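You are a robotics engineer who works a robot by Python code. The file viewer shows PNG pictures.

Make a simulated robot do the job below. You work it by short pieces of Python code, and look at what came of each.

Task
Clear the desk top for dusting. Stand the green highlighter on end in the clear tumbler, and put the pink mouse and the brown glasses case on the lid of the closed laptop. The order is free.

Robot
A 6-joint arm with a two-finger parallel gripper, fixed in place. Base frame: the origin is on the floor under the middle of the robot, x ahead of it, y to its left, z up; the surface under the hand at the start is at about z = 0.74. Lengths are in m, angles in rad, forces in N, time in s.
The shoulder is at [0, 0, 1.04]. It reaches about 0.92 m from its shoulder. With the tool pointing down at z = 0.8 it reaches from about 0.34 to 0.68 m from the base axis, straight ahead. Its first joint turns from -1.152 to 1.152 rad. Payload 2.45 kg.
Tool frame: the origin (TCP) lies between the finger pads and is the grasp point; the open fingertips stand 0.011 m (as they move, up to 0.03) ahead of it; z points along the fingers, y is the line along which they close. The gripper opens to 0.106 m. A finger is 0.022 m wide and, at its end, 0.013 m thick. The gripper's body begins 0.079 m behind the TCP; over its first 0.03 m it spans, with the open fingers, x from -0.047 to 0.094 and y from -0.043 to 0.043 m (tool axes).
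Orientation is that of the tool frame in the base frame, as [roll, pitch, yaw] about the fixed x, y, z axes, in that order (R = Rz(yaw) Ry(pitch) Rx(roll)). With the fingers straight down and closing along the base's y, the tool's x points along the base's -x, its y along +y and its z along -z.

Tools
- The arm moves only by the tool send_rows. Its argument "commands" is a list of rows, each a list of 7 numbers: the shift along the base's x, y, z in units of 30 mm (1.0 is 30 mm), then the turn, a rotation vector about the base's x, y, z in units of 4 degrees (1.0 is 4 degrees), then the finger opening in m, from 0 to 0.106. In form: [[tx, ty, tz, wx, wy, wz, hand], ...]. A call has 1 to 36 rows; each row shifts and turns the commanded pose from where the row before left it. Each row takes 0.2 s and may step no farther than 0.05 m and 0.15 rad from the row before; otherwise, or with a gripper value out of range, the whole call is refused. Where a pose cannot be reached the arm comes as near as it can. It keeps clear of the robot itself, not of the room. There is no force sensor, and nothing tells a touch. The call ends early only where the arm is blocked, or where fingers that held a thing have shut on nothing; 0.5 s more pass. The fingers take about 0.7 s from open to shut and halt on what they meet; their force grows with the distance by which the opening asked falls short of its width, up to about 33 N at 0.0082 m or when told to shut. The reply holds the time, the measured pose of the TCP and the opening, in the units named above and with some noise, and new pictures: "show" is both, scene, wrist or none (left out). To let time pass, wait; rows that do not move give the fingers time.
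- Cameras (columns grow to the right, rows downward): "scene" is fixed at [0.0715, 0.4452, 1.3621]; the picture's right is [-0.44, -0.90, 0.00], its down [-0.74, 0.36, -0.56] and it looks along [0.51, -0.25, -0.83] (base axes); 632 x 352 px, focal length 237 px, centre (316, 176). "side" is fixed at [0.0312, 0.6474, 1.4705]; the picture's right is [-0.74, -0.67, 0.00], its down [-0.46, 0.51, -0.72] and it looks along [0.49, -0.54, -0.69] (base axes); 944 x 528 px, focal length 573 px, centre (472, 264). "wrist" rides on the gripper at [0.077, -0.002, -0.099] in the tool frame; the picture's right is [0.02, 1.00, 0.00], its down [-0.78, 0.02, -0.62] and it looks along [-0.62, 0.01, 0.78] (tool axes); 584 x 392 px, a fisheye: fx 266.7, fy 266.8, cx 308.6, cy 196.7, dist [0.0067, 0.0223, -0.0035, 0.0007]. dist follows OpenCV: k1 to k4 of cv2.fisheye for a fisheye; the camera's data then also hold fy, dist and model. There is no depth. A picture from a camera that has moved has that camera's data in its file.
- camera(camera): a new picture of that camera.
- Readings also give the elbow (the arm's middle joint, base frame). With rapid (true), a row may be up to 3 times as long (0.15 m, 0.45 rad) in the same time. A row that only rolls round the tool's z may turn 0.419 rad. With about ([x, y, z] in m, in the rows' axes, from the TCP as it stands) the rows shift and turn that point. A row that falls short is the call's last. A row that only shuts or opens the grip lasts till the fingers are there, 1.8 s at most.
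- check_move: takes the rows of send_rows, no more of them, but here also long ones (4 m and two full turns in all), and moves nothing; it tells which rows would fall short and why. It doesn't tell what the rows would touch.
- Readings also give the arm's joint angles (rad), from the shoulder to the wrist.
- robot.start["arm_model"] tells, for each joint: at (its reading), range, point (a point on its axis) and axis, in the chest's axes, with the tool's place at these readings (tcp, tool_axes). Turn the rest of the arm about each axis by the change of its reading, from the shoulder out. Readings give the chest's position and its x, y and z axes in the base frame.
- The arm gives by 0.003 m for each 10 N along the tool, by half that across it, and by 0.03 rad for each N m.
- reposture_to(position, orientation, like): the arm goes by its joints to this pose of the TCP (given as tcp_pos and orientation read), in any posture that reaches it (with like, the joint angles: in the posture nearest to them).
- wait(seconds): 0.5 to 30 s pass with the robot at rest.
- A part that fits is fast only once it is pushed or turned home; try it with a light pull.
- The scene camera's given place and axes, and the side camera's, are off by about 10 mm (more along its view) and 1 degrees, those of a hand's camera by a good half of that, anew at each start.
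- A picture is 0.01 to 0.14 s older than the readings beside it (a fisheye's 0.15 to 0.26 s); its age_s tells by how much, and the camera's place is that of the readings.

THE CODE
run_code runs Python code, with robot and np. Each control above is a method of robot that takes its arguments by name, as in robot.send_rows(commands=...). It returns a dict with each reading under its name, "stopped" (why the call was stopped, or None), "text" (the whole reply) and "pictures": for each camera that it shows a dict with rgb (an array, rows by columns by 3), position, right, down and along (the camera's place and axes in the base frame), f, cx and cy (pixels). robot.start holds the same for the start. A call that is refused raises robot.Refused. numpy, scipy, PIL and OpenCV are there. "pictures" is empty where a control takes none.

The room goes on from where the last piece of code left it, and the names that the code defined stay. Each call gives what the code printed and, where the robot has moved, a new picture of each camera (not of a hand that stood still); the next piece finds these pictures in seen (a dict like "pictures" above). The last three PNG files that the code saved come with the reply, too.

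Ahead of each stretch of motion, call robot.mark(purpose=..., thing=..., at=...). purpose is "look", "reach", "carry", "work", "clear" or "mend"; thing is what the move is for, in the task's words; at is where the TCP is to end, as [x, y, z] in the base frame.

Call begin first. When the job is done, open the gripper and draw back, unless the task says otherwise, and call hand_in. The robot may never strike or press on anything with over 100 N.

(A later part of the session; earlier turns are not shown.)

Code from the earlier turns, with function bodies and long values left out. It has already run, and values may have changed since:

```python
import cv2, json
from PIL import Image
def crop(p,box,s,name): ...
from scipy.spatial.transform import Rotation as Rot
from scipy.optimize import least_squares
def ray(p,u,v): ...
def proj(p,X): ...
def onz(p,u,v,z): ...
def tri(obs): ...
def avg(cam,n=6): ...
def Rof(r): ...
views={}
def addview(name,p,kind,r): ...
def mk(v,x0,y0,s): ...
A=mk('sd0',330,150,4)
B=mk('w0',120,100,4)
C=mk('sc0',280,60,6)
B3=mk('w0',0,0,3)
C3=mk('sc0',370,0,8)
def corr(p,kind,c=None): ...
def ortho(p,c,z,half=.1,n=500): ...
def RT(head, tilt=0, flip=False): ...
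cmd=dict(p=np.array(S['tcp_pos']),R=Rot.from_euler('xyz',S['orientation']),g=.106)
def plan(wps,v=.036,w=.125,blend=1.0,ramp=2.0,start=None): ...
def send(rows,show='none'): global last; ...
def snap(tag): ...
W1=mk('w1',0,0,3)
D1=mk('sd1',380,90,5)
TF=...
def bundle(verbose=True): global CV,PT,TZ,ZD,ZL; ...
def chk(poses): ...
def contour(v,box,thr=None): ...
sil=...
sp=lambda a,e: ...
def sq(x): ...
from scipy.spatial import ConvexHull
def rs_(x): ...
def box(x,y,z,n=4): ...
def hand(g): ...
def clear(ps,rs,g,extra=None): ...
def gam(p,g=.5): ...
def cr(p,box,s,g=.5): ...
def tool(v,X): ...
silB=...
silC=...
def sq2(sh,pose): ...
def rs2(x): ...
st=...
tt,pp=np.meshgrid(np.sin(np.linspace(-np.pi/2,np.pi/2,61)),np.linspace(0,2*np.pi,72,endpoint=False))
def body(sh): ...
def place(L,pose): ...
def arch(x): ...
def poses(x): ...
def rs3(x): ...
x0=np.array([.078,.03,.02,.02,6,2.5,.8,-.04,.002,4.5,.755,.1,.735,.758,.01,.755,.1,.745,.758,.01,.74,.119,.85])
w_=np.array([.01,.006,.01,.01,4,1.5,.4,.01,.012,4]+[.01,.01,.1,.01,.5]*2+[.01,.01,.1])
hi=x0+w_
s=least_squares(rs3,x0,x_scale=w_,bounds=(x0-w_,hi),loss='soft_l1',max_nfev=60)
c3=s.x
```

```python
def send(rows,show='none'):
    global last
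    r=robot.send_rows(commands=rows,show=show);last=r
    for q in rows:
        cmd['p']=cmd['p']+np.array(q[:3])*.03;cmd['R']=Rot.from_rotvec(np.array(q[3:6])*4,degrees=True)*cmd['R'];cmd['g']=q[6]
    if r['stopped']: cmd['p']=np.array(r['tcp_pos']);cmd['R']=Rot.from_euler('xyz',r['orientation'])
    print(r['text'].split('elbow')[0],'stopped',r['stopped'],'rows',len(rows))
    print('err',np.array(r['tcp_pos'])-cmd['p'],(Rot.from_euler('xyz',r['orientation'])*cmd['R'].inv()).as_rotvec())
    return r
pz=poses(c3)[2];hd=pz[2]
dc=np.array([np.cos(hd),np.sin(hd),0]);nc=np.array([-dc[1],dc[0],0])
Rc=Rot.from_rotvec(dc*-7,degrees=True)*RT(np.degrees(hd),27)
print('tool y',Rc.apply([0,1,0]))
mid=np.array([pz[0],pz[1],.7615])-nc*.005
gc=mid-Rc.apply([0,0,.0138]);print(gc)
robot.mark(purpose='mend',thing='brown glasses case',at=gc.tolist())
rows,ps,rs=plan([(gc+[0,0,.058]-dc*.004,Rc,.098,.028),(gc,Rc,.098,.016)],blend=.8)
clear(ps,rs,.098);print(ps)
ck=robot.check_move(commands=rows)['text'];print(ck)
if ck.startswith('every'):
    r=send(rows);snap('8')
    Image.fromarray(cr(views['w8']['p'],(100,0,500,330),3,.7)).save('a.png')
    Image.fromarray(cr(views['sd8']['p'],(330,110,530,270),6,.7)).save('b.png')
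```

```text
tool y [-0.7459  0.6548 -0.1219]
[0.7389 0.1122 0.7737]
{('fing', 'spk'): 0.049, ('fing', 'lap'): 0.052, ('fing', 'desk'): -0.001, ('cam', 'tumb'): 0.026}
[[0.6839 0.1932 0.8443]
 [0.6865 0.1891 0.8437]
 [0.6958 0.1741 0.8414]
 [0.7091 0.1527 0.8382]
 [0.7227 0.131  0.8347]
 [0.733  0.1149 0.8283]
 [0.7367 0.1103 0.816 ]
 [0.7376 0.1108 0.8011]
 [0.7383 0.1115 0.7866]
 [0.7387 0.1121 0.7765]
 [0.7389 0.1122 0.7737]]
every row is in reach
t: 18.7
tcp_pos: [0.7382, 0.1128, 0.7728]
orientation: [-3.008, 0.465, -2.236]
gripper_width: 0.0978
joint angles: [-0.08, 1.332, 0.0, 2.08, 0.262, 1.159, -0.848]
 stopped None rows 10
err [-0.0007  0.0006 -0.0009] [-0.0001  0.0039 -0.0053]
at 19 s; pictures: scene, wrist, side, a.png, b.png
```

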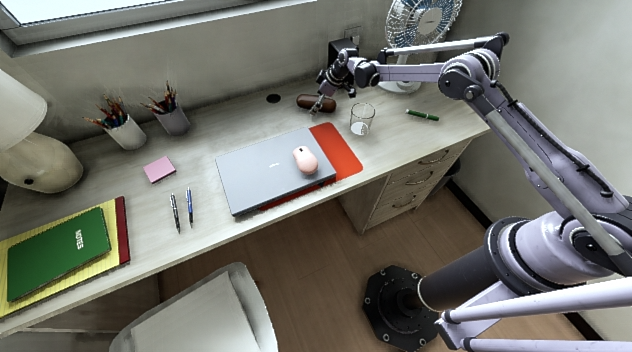

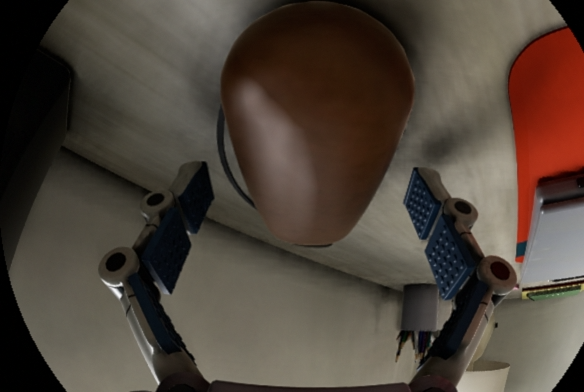

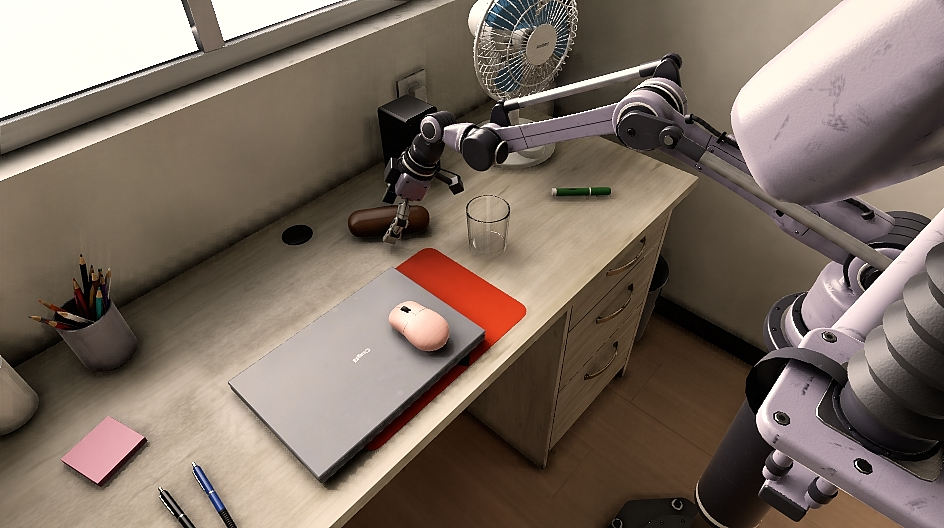

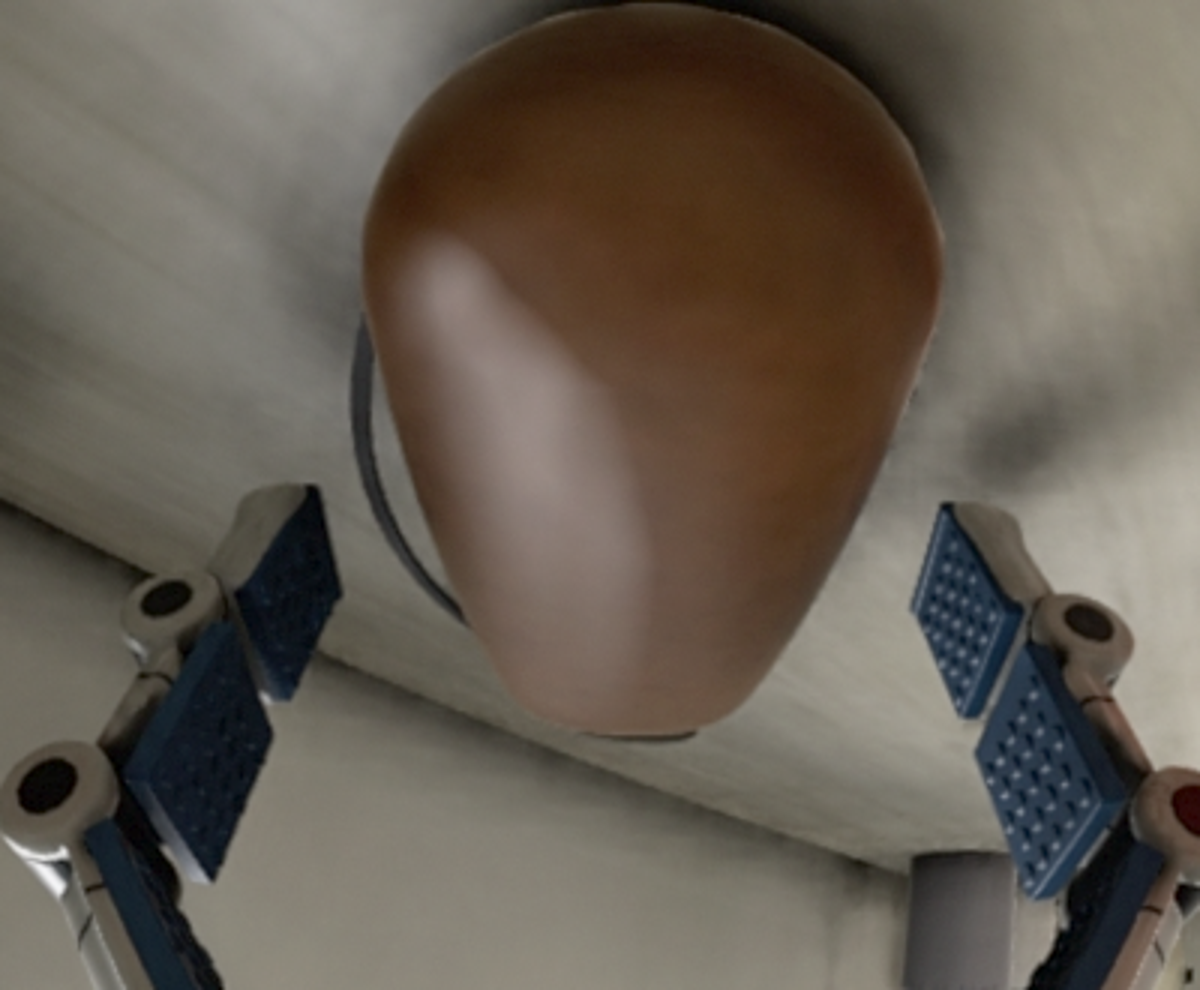

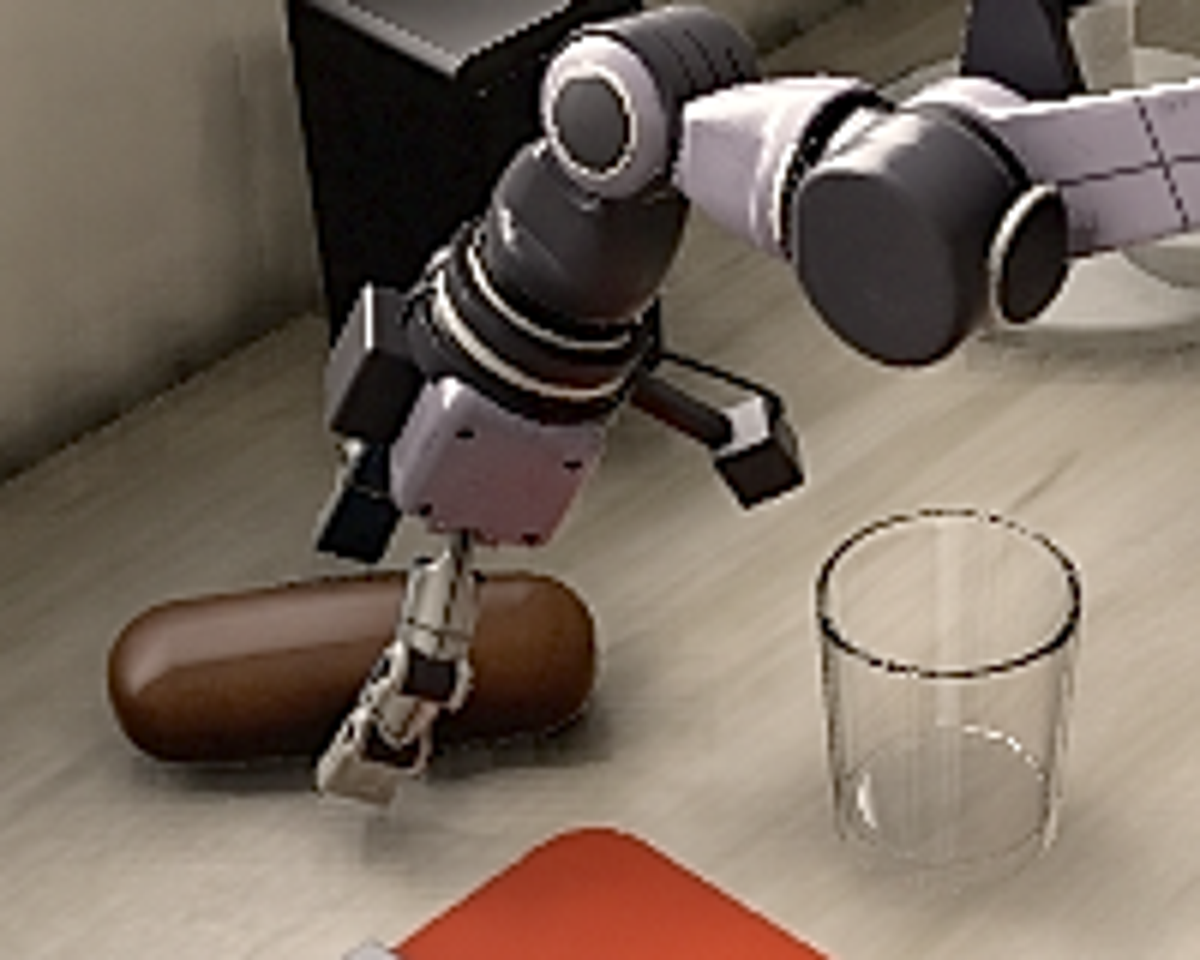

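```python
W8=mk('w8',100,0,3);D8=mk('sd8',330,110,6)
for k,q in zip(('s1','s2','s3','s4'),(D8(465,433),D8(573,464),D8(425,511),D8(532,539))):TF[k][0].append(q)
bundle(False);print(ZD,ZL)
silC['w8']=[W8(*q) for q in[(362,255),(385,165),(440,85),(550,20),(660,3),(770,25),(860,90),(920,175),(943,260),(925,360),(885,460),(830,575),(770,675),(715,722),(560,728),(510,690),(455,590),(405,450)]]
silC['sd8']=[D8(*q) for q in[(108,680),(125,630),(175,600),(280,583),(520,572),(570,595),(597,655),(580,710),(520,735),(280,760),(170,760),(125,728)]]
st[2][1].extend([W8(*q) for q in[(363,350),(361,410),(370,480),(392,535),(425,580),(455,611)]])
s=least_squares(rs3,c3,x_scale=w_,bounds=(x0-w_,hi),loss='soft_l1',max_nfev=60);c3=s.x
print(c3[:7],c3[7:10],poses(c3),s.fun.std())
for v,pz in(('w5',poses(c3)[1]),('w8',poses(c3)[2])):
    Xb=tool(v,place(body(c3[:7]),pz));Xa=tool(v,place(arch(c3[7:10]),pz))
    Xm=Xb[np.abs(tt.ravel())<1e-6]
    print(v,'centre',tool(v,place(np.zeros((1,3)),pz)),'side',Xm[np.argmax(Xm[:,1])],'strap',Xa[np.argmin(Xa[:,1])])
```

```text
0.7379098092959735 0.7613024104469203
[0.0829 0.0317 0.0278 0.0145 6.5463 1.4826 0.8794] [-0.0404  0.008   4.1929] [array([ 0.7553,  0.1004,  0.7266,  0.7537, -0.0289]), array([ 0.7567,  0.1032,  0.7255,  0.7531, -0.0507]), array([ 0.7406,  0.1157,  0.8619,  0.7537, -0.0289])] 1.3623985183986165
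w5 centre [[-0.0006  0.0051  0.022 ]] side [-0.0017  0.0368  0.0209] strap [-0.0066 -0.0348  0.0135]
w8 centre [[0.0052 0.0024 0.0186]] side [0.0052 0.034  0.0173] strap [ 0.0045 -0.0385  0.0141]
at 19 s; pictures: none, as the robot has not moved
```

```python
gc=cmd['p']-nc*.0025-dc*.002
robot.mark(purpose='mend',thing='brown glasses case',at=gc.tolist())
r=send([[*map(float,(gc-cmd['p'])/.03),0,0,0,.084],[0]*6+[.067]]);snap('9')
print(r['gripper_width'])
if r['gripper_width']>.068:
    robot.mark(purpose='carry',thing='brown glasses case',at=(gc+[0,0,.016]).tolist())
    r=send([[0,0,z/.03,0,0,0,.067] for z in(.004,.007,.005)]);snap('10')
    Image.fromarray(np.hstack([cr(views[v]['p'],(160,0,460,300),3,.7) for v in('w9','w10')])).save('a.png')
    Image.fromarray(np.hstack([cr(views[v]['p'],(330,150,470,270),6,.7) for v in('sd9','sd10')])).save('b.png')
```

```text
t: 19.5
tcp_pos: [0.7387, 0.1106, 0.773]
orientation: [-3.008, 0.465, -2.236]
gripper_width: 0.0703
joint angles: [-0.075, 1.333, 0.0, 2.075, 0.264, 1.161, -0.855]
 stopped None rows 2
err [-0.0007  0.0015 -0.0007] [-0.0001  0.0039 -0.0053]
0.0703
t: 20.6
tcp_pos: [0.7385, 0.111, 0.7904]
orientation: [-3.008, 0.465, -2.236]
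gripper_width: 0.0703
joint angles: [-0.077, 1.297, 0.0, 2.054, 0.262, 1.161, -0.853]
 stopped None rows 3
err [-0.0009  0.0019  0.0007] [-0.0001  0.0039 -0.0053]
at 21 s; pictures: scene, wrist, side, a.png, b.png
```

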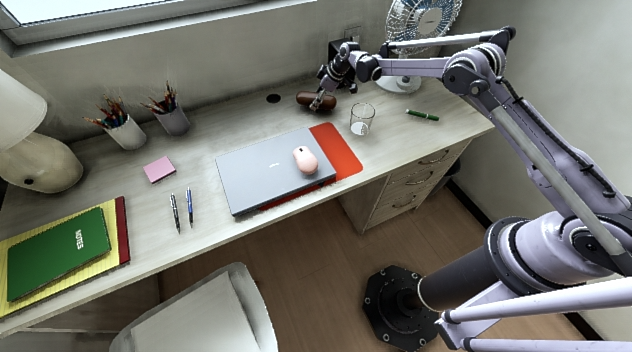

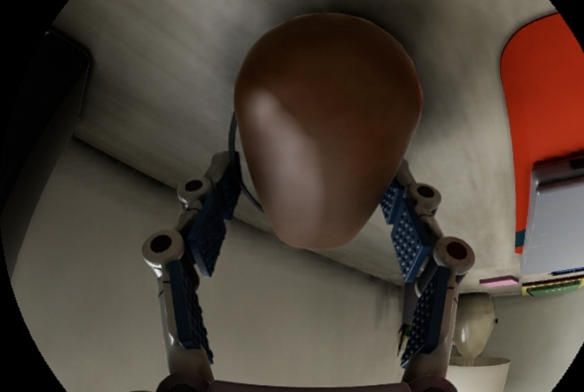

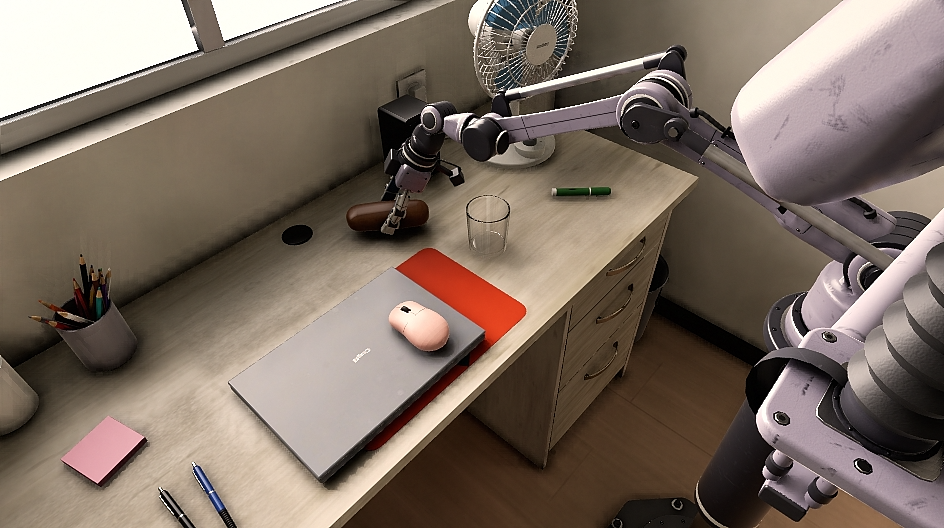

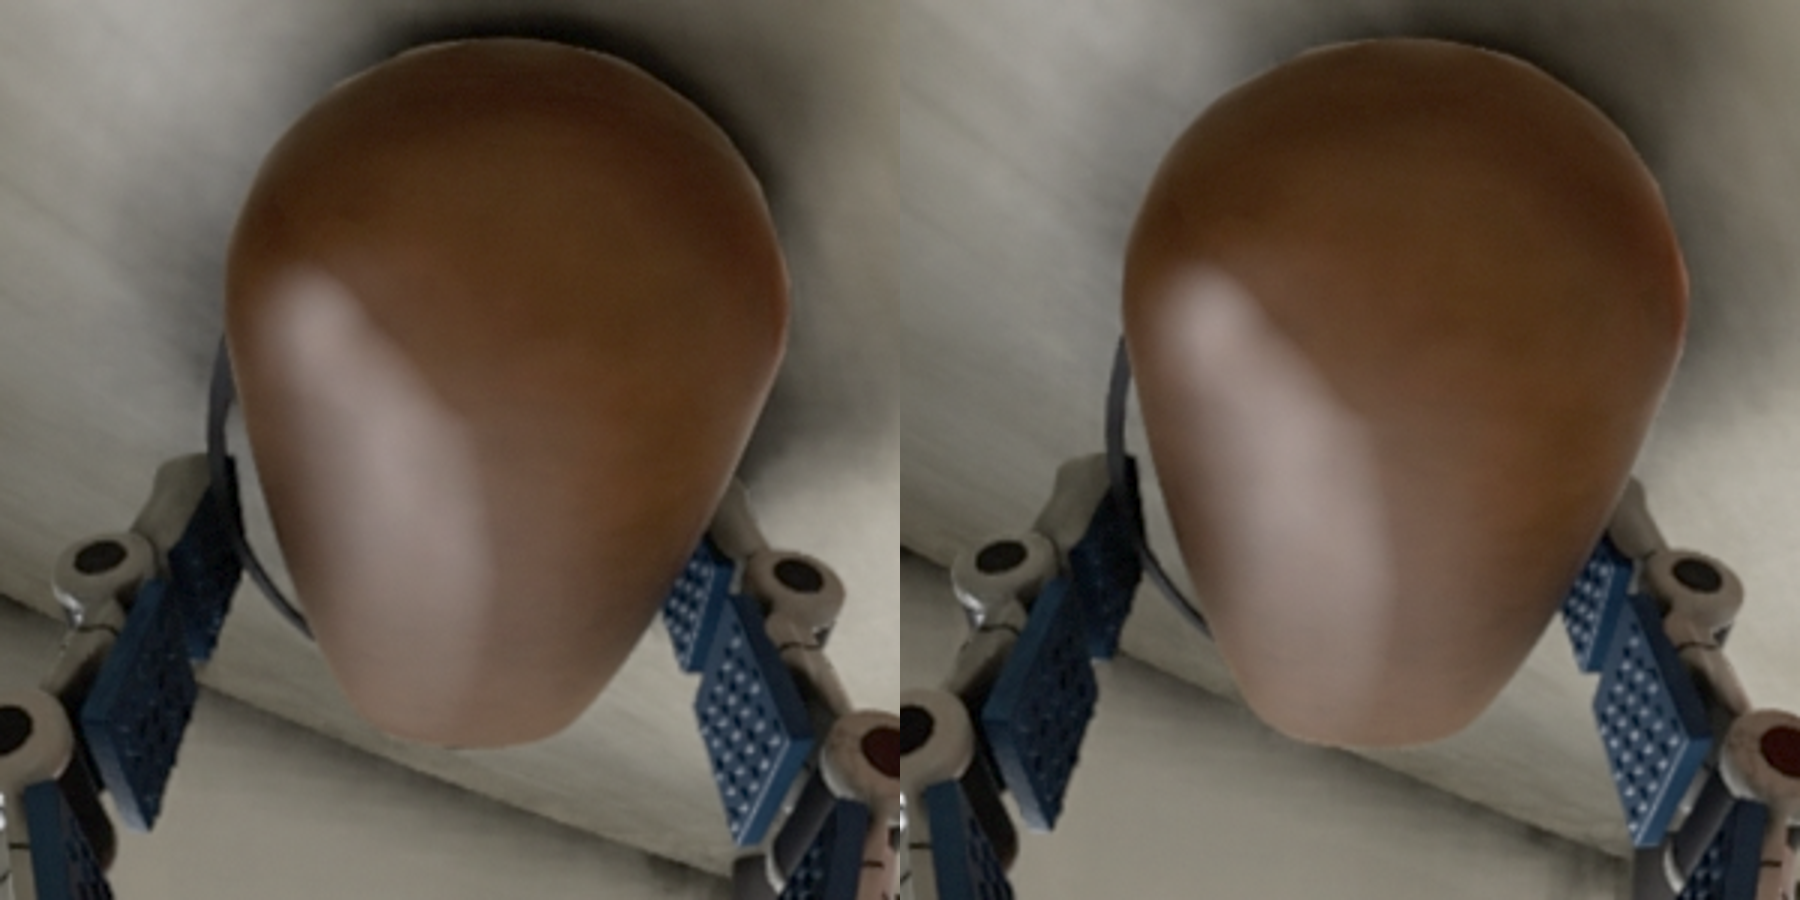

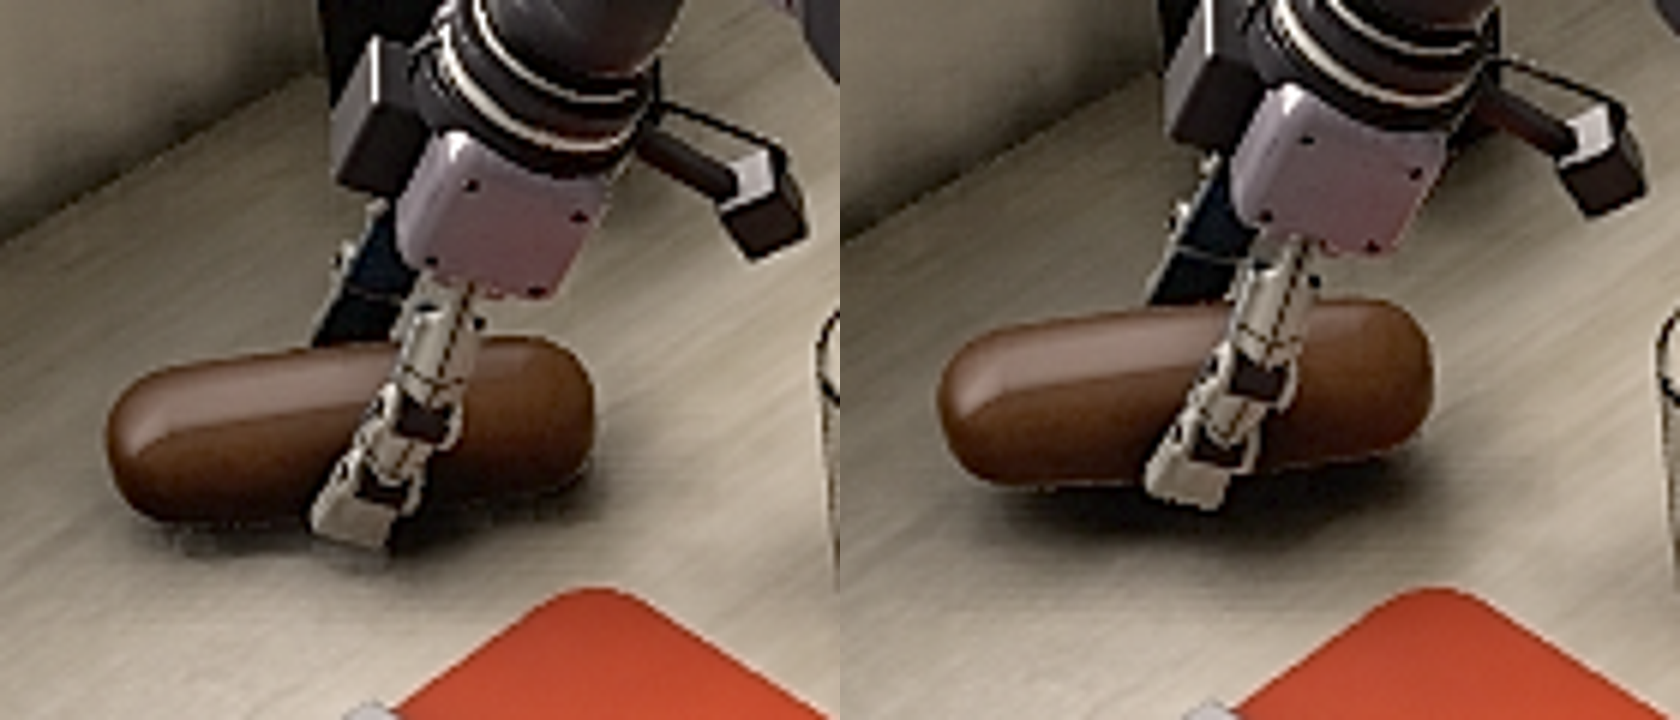

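```python
Rp=Rot.from_euler('z',3,degrees=True)*Rc;pc=np.array([.537,.398,.7965])
robot.mark(purpose='carry',thing='brown glasses case',at=pc.tolist())
held=Rc.inv().apply(place(body(c3[:7]),poses(c3)[2])[::19]-gc)
rows,ps,rs=plan([([.733,.14,.832],None,None,.022),([.63,.33,.832],Rp,None,.03),(pc+[.004,-.003,.032],Rp,None,.028),(pc,Rp,None,.012)],blend=1.0)
clear(ps[:-4],rs[:-4],.07,{'case':held});clear([pc],[Rp],.07,{'case':held})
ck=robot.check_move(commands=rows)['text'];print(ck)
if ck.startswith('every'):
    r=send(rows);snap('11')
    Image.fromarray(np.hstack([cr(views[v]['p'],(160,0,460,300),3,.7) for v in('w10','w11')])).save('a.png')
    crop(views['sd11']['p'],(240,210,500,440),5,'b.png')
```

```text
{('fing', 'spk'): 0.06, ('fing', 'lap'): 0.027, ('fing', 'mouse'): 0.053, ('fing', 'desk'): 0.016, ('cam', 'tumb'): 0.03, ('case', 'lap'): 0.028, ('case', 'mouse'): 0.005, ('case', 'desk'): 0.017}
{('fing', 'lap'): 0.001, ('fing', 'mouse'): 0.049, ('fing', 'desk'): 0.023, ('cam', 'mouse'): 0.039, ('case', 'lap'): 0.002, ('case', 'mouse'): 0.029, ('case', 'desk'): 0.024}
every row is in reach
t: 24.7
tcp_pos: [0.536, 0.398, 0.7981]
orientation: [-3.006, 0.466, -2.176]
gripper_width: 0.0703
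joint angles: [-0.634, 1.012, 0.0, 2.377, 0.019, 1.087, -0.304]
 stopped None rows 20
err [-0.001   0.      0.0016] [-0.0005  0.0018  0.0015]
at 25 s; pictures: scene, wrist, side, a.png, b.png
```

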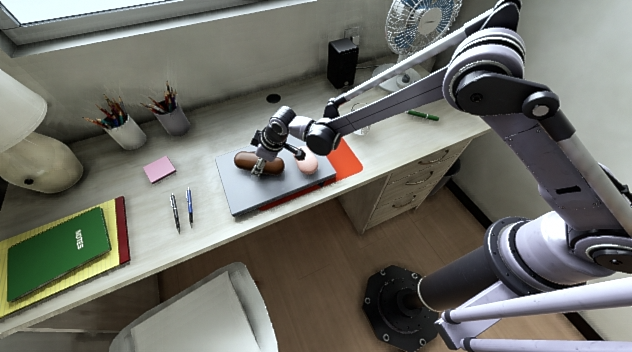

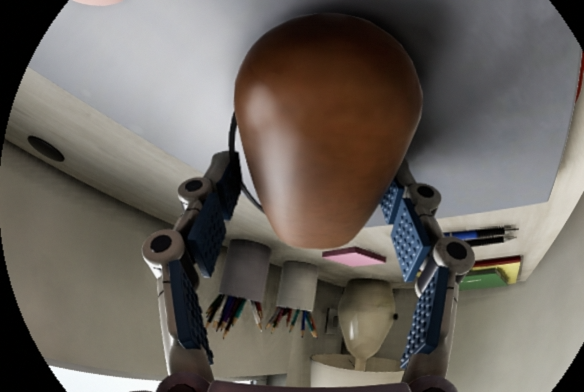

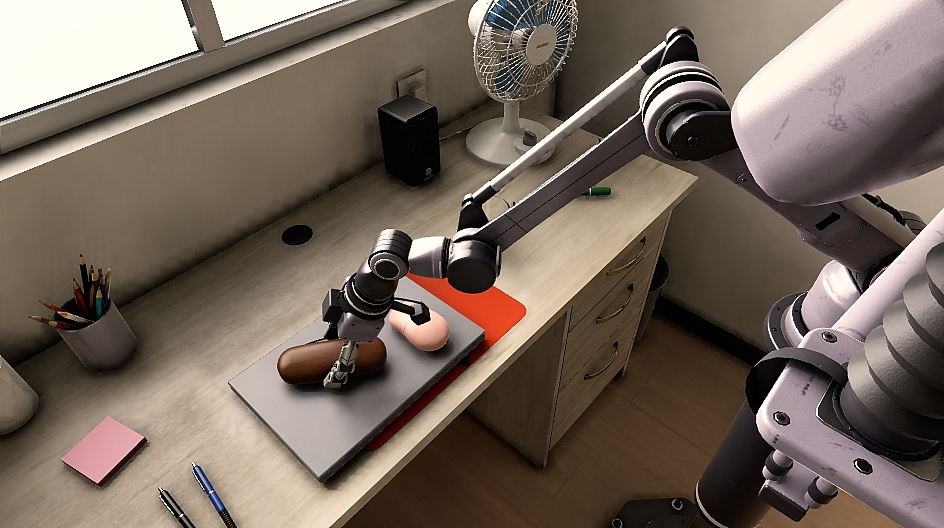

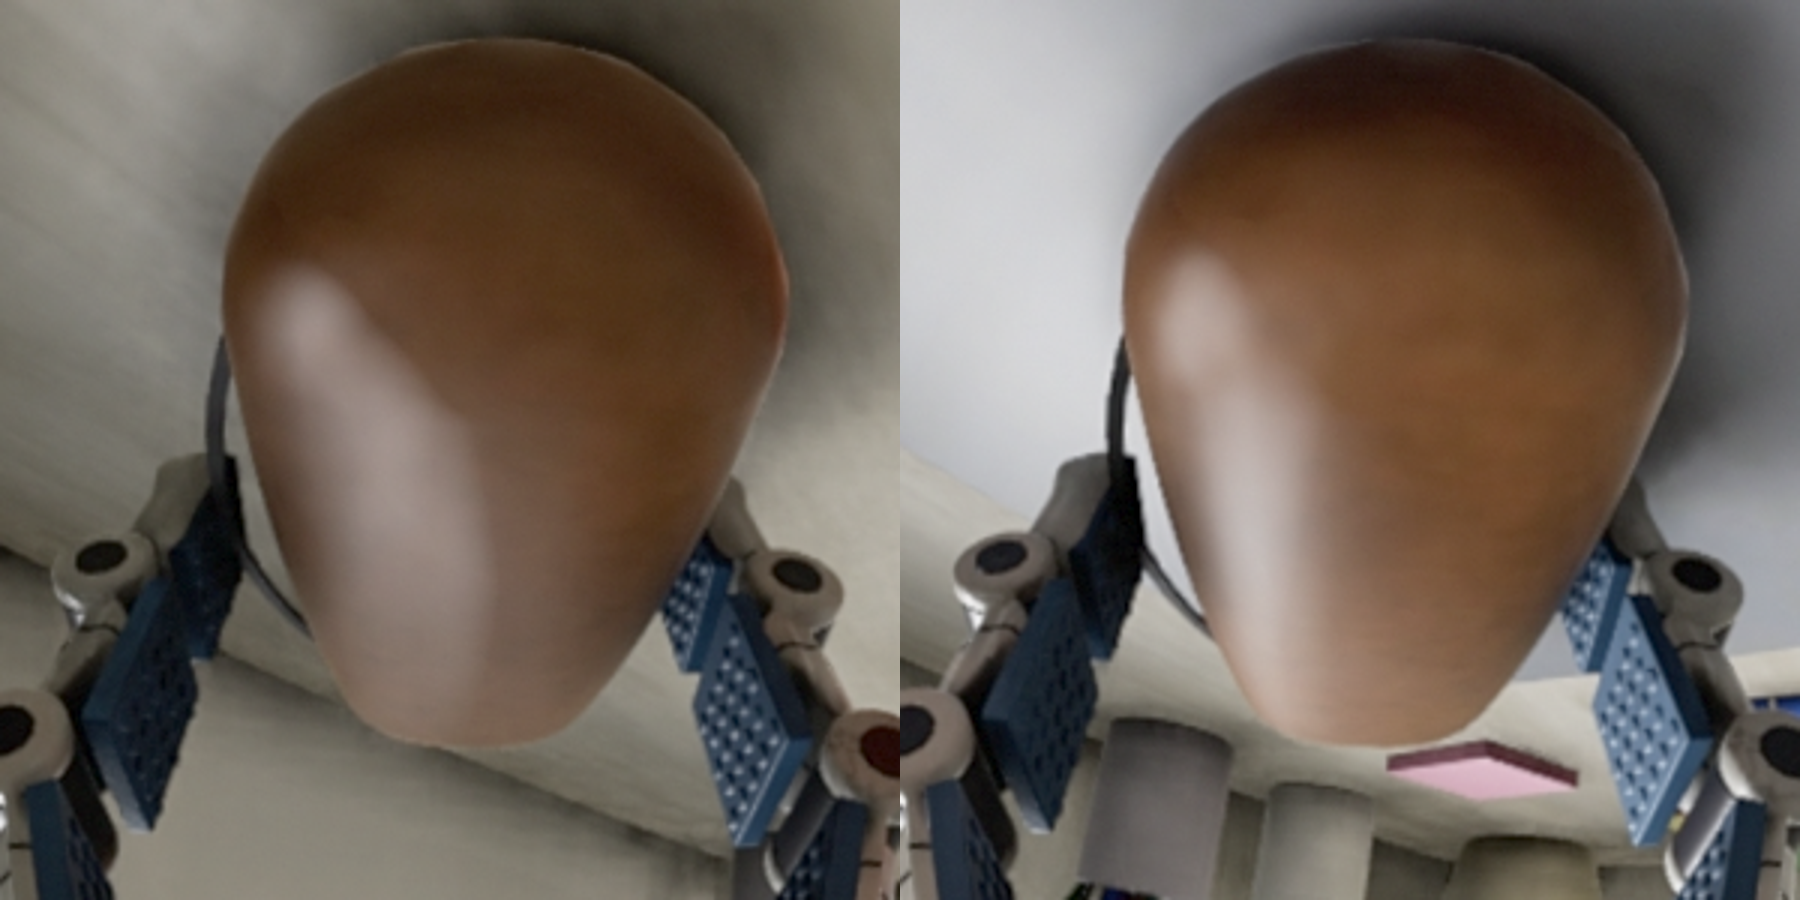

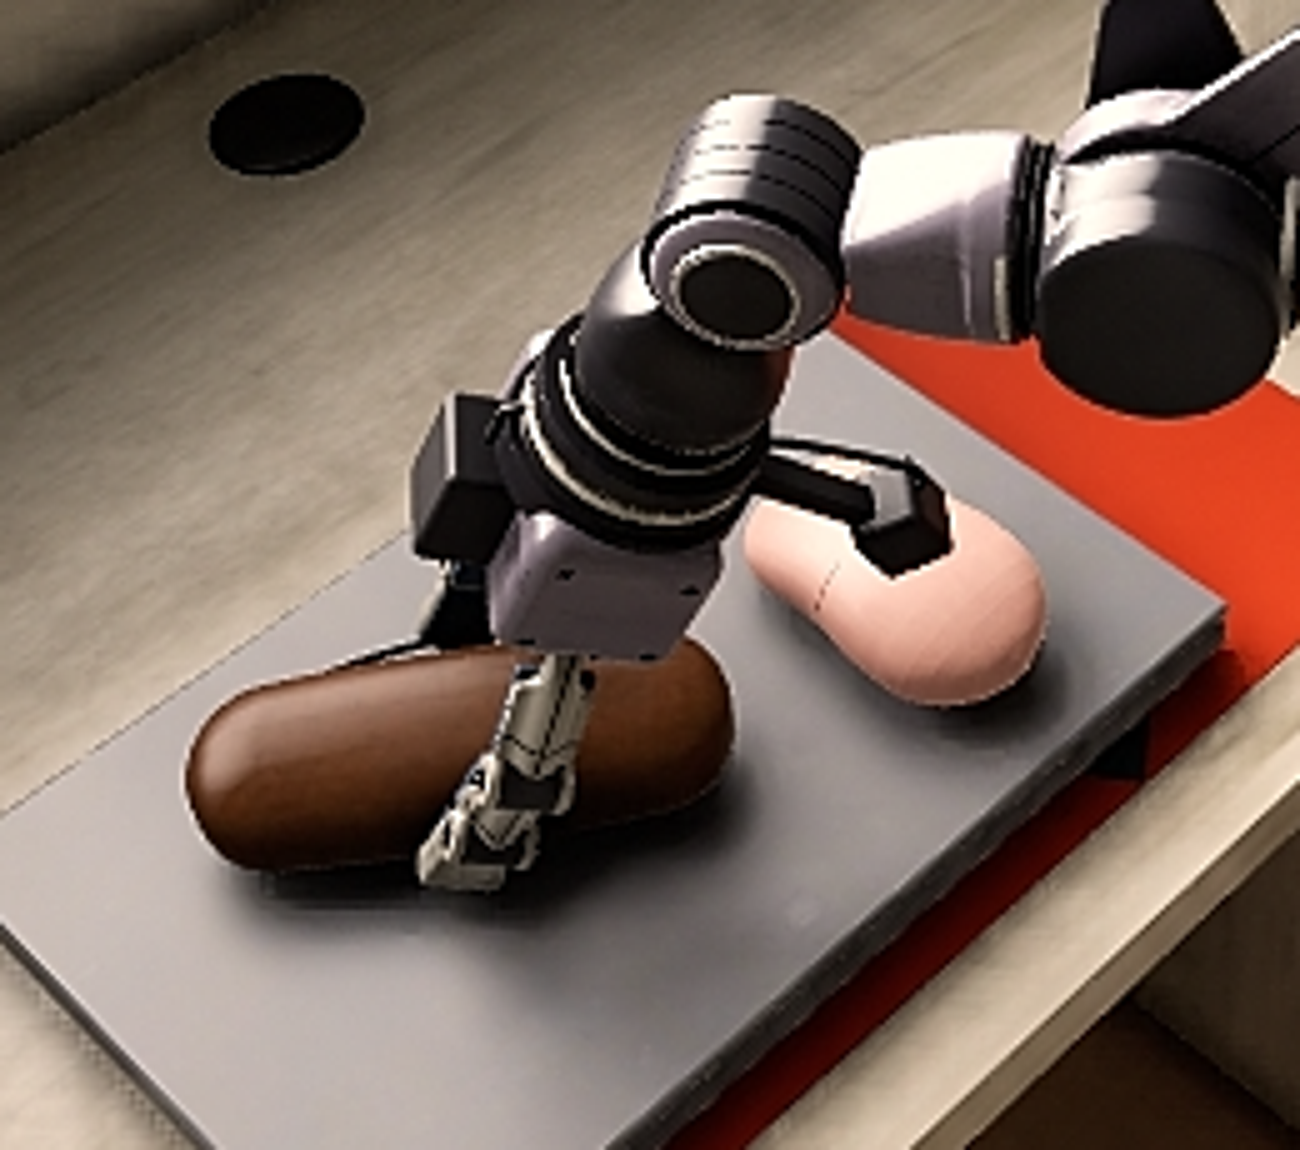

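```python
T_=lambda *qs:tri([(CV[q[0]],*q[1:]) for q in qs])
print('floor',T_(B(866,435),C(478,410)),'rim',PT['rim'],'hub',T_(('sd0',542,45),B3(415,1100),C3(478,175)))
print('rim r',[np.linalg.norm((onz(CV[q[0]],*q[1:],PT['rim'][2])-PT['rim'])) for q in(A(545,235),A(720,235),B(770,582),B(992,582))])
for z in(.746,):
    print([onz(CV[q[0]],*q[1:],z) for q in(D1(857,509),D1(1157,505),W1(260,690),W1(60,560),B(368,435),B(146,254))])
print('dia',np.linalg.norm(PT['hl_ring']-CV['sd1']['position'])*(527-487)/5/573)
a_=np.linspace(0,2*np.pi,60)
fan=np.vstack([np.c_[x+0*a_,-.279+r_*np.cos(a_),.998+r_*np.sin(a_)] for x,r_ in((.688,.035),(.697,.09),(.725,.125))])
ims=[]
for v,bx,s_ in(('sd0',(440,0,600,170),5),('w0',(60,260,260,392),5),('sc0',(370,0,480,100),7)):
    im=cr(views[v]['p'],bx,s_,1).copy()
    for u in proj(CV[v],fan):cv2.circle(im,tuple(((u+.5-bx[:2])*s_).astype(int).tolist()),3,(255,0,0),-1)
    ims.append(np.pad(im,((0,850-im.shape[0]),(0,0),(0,0))))
Image.fromarray(np.hstack(ims)).save('a.png')
ah=np.array([np.cos(np.radians(42)),np.sin(np.radians(42)),0])
chk([([.53,.39,.88],Rp),([.558,-.196,.89],RT(42,-20)),([.558,-.196,.772],RT(42,-20)),([.558,-.17,.88],RT(48,10)),([.554,.005,.96],RT(65,70)),([.554,.005,.855],RT(65,70))])
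```

```text
floor (array([0.5623, 0.0273, 0.7474]), [0.0001, 0.0001]) rim [0.5633 0.027  0.8283] hub (array([ 0.6872, -0.2773,  1.0011]), [0.0024, 0.0062, 0.0042])
rim r [np.float64(0.03938764979390945), np.float64(0.039835809625500256), np.float64(0.039458396888085855), np.float64(0.04110321467386028)]
[array([ 0.5706, -0.187 ,  0.746 ]), array([ 0.4777, -0.2737,  0.746 ]), array([ 0.5697, -0.1864,  0.746 ]), array([ 0.4767, -0.2767,  0.746 ]), array([ 0.5726, -0.1872,  0.746 ]), array([ 0.4801, -0.2699,  0.746 ])]
dia 0.017334139360894285
every row is in reach
at 25 s; pictures: scene, wrist, side
```

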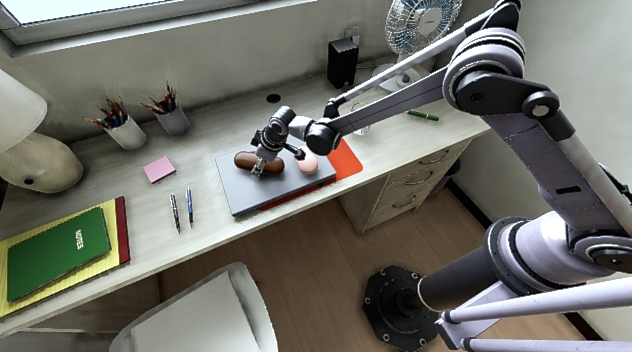

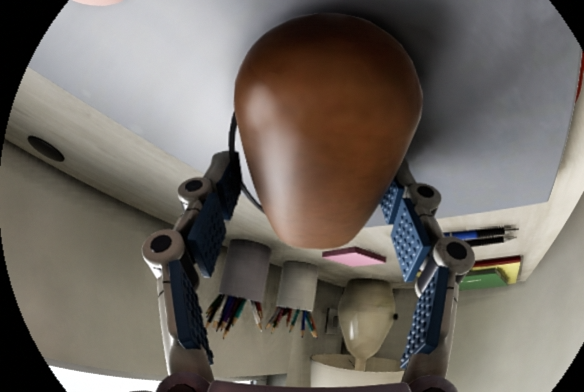

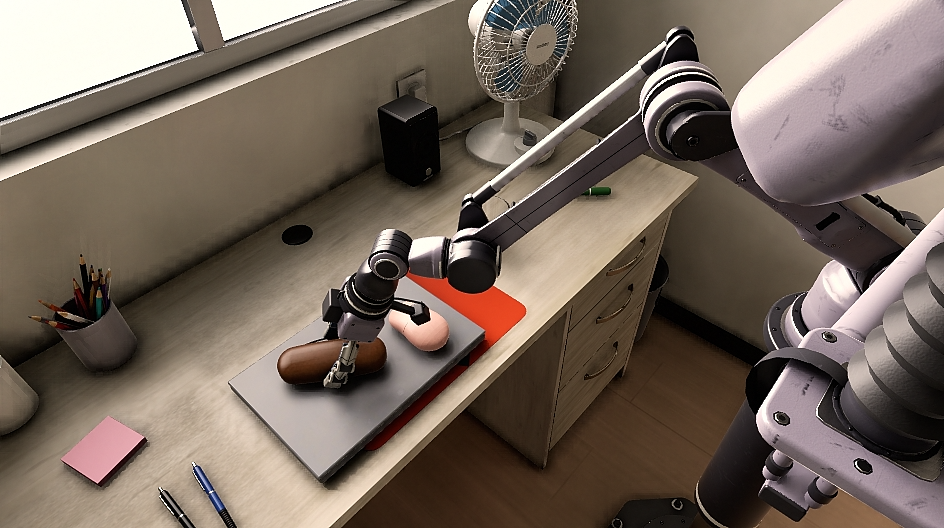

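View /workdir/runs/start0/a.png

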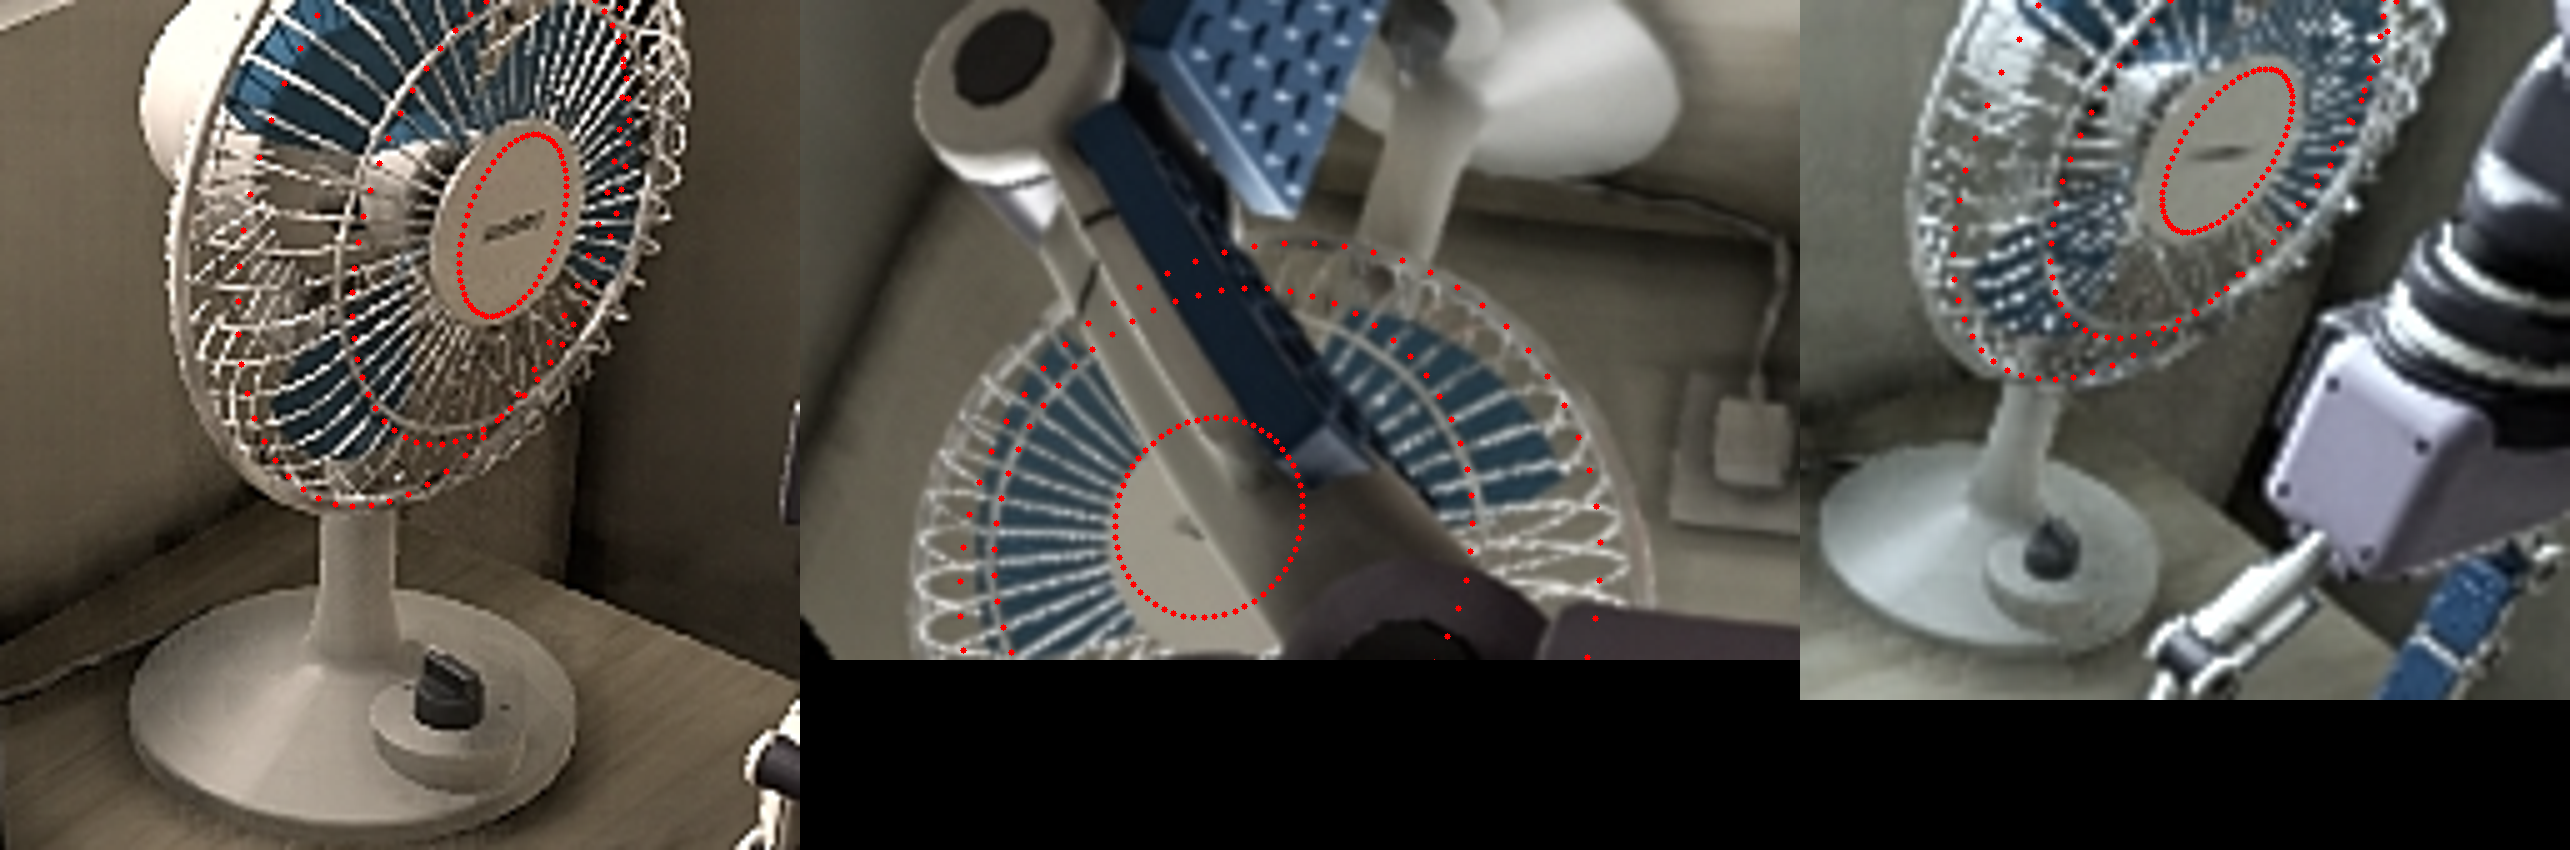

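```python
up=cmd['p']+[-.004,.002,.058]
robot.mark(purpose='clear',thing='brown glasses case',at=up.tolist())
st_=dict(p=cmd['p']-[0,0,.0015],R=cmd['R'],g=.094)
rows,ps,rs=plan([(up,None,None,.03)],blend=.6,start=st_)
r=send([[0,0,-.05,0,0,0,.067],[0]*6+[.094]]+rows)
ah=np.array([np.cos(np.radians(43)),np.sin(np.radians(43)),0]);Rh=RT(43,-20);gh=np.array([.561,-.1955,.772])
if not r['stopped']:
    robot.mark(purpose='reach',thing='green highlighter',at=gh.tolist())
    rows,ps,rs=plan([([.535,.33,.895],RT(50,22),.09,.036),([.555,-.06,.9],RT(44,-12),.05,.044),(gh+[0,.004,.085],Rh,.046,.038),(gh+[0,0,.05],Rh,.046,.022)],blend=1.0)
    clear(ps,rs,.06)
    ck=robot.check_move(commands=rows)['text'];print(ck)
    if ck.startswith('every'):
        r=send(rows);snap('12')
        crop(views['w12']['p'],(0,0,584,392),3,'a.png')
        crop(views['sd12']['p'],(450,60,650,260),6,'b.png')
```

```text
t: 26.4
tcp_pos: [0.5327, 0.4016, 0.8556]
orientation: [-3.006, 0.464, -2.176]
gripper_width: 0.0939
joint angles: [-0.641, 0.881, 0.0, 2.262, 0.016, 1.089, -0.297]
 stopped None rows 6
err [-0.0003  0.0016  0.0011] [-0.0021  0.003   0.0015]
{('fing', 'tumb'): 0.042, ('fing', 'lap'): 0.059, ('fing', 'fan'): 0.059, ('fing', 'desk'): 0.054, ('body', 'fan'): 0.013}
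every row is in reach
t: 30.8
tcp_pos: [0.5612, -0.194, 0.8203]
orientation: [-3.135, -0.343, -2.393]
gripper_width: 0.0479
joint angles: [0.227, 1.122, 0.0, 2.082, -0.291, 1.758, -1.004]
 stopped None rows 20
err [ 0.0002  0.0015 -0.0017] [-0.0004 -0.0087  0.0003]
at 31 s; pictures: scene, wrist, side, a.png, b.png
```

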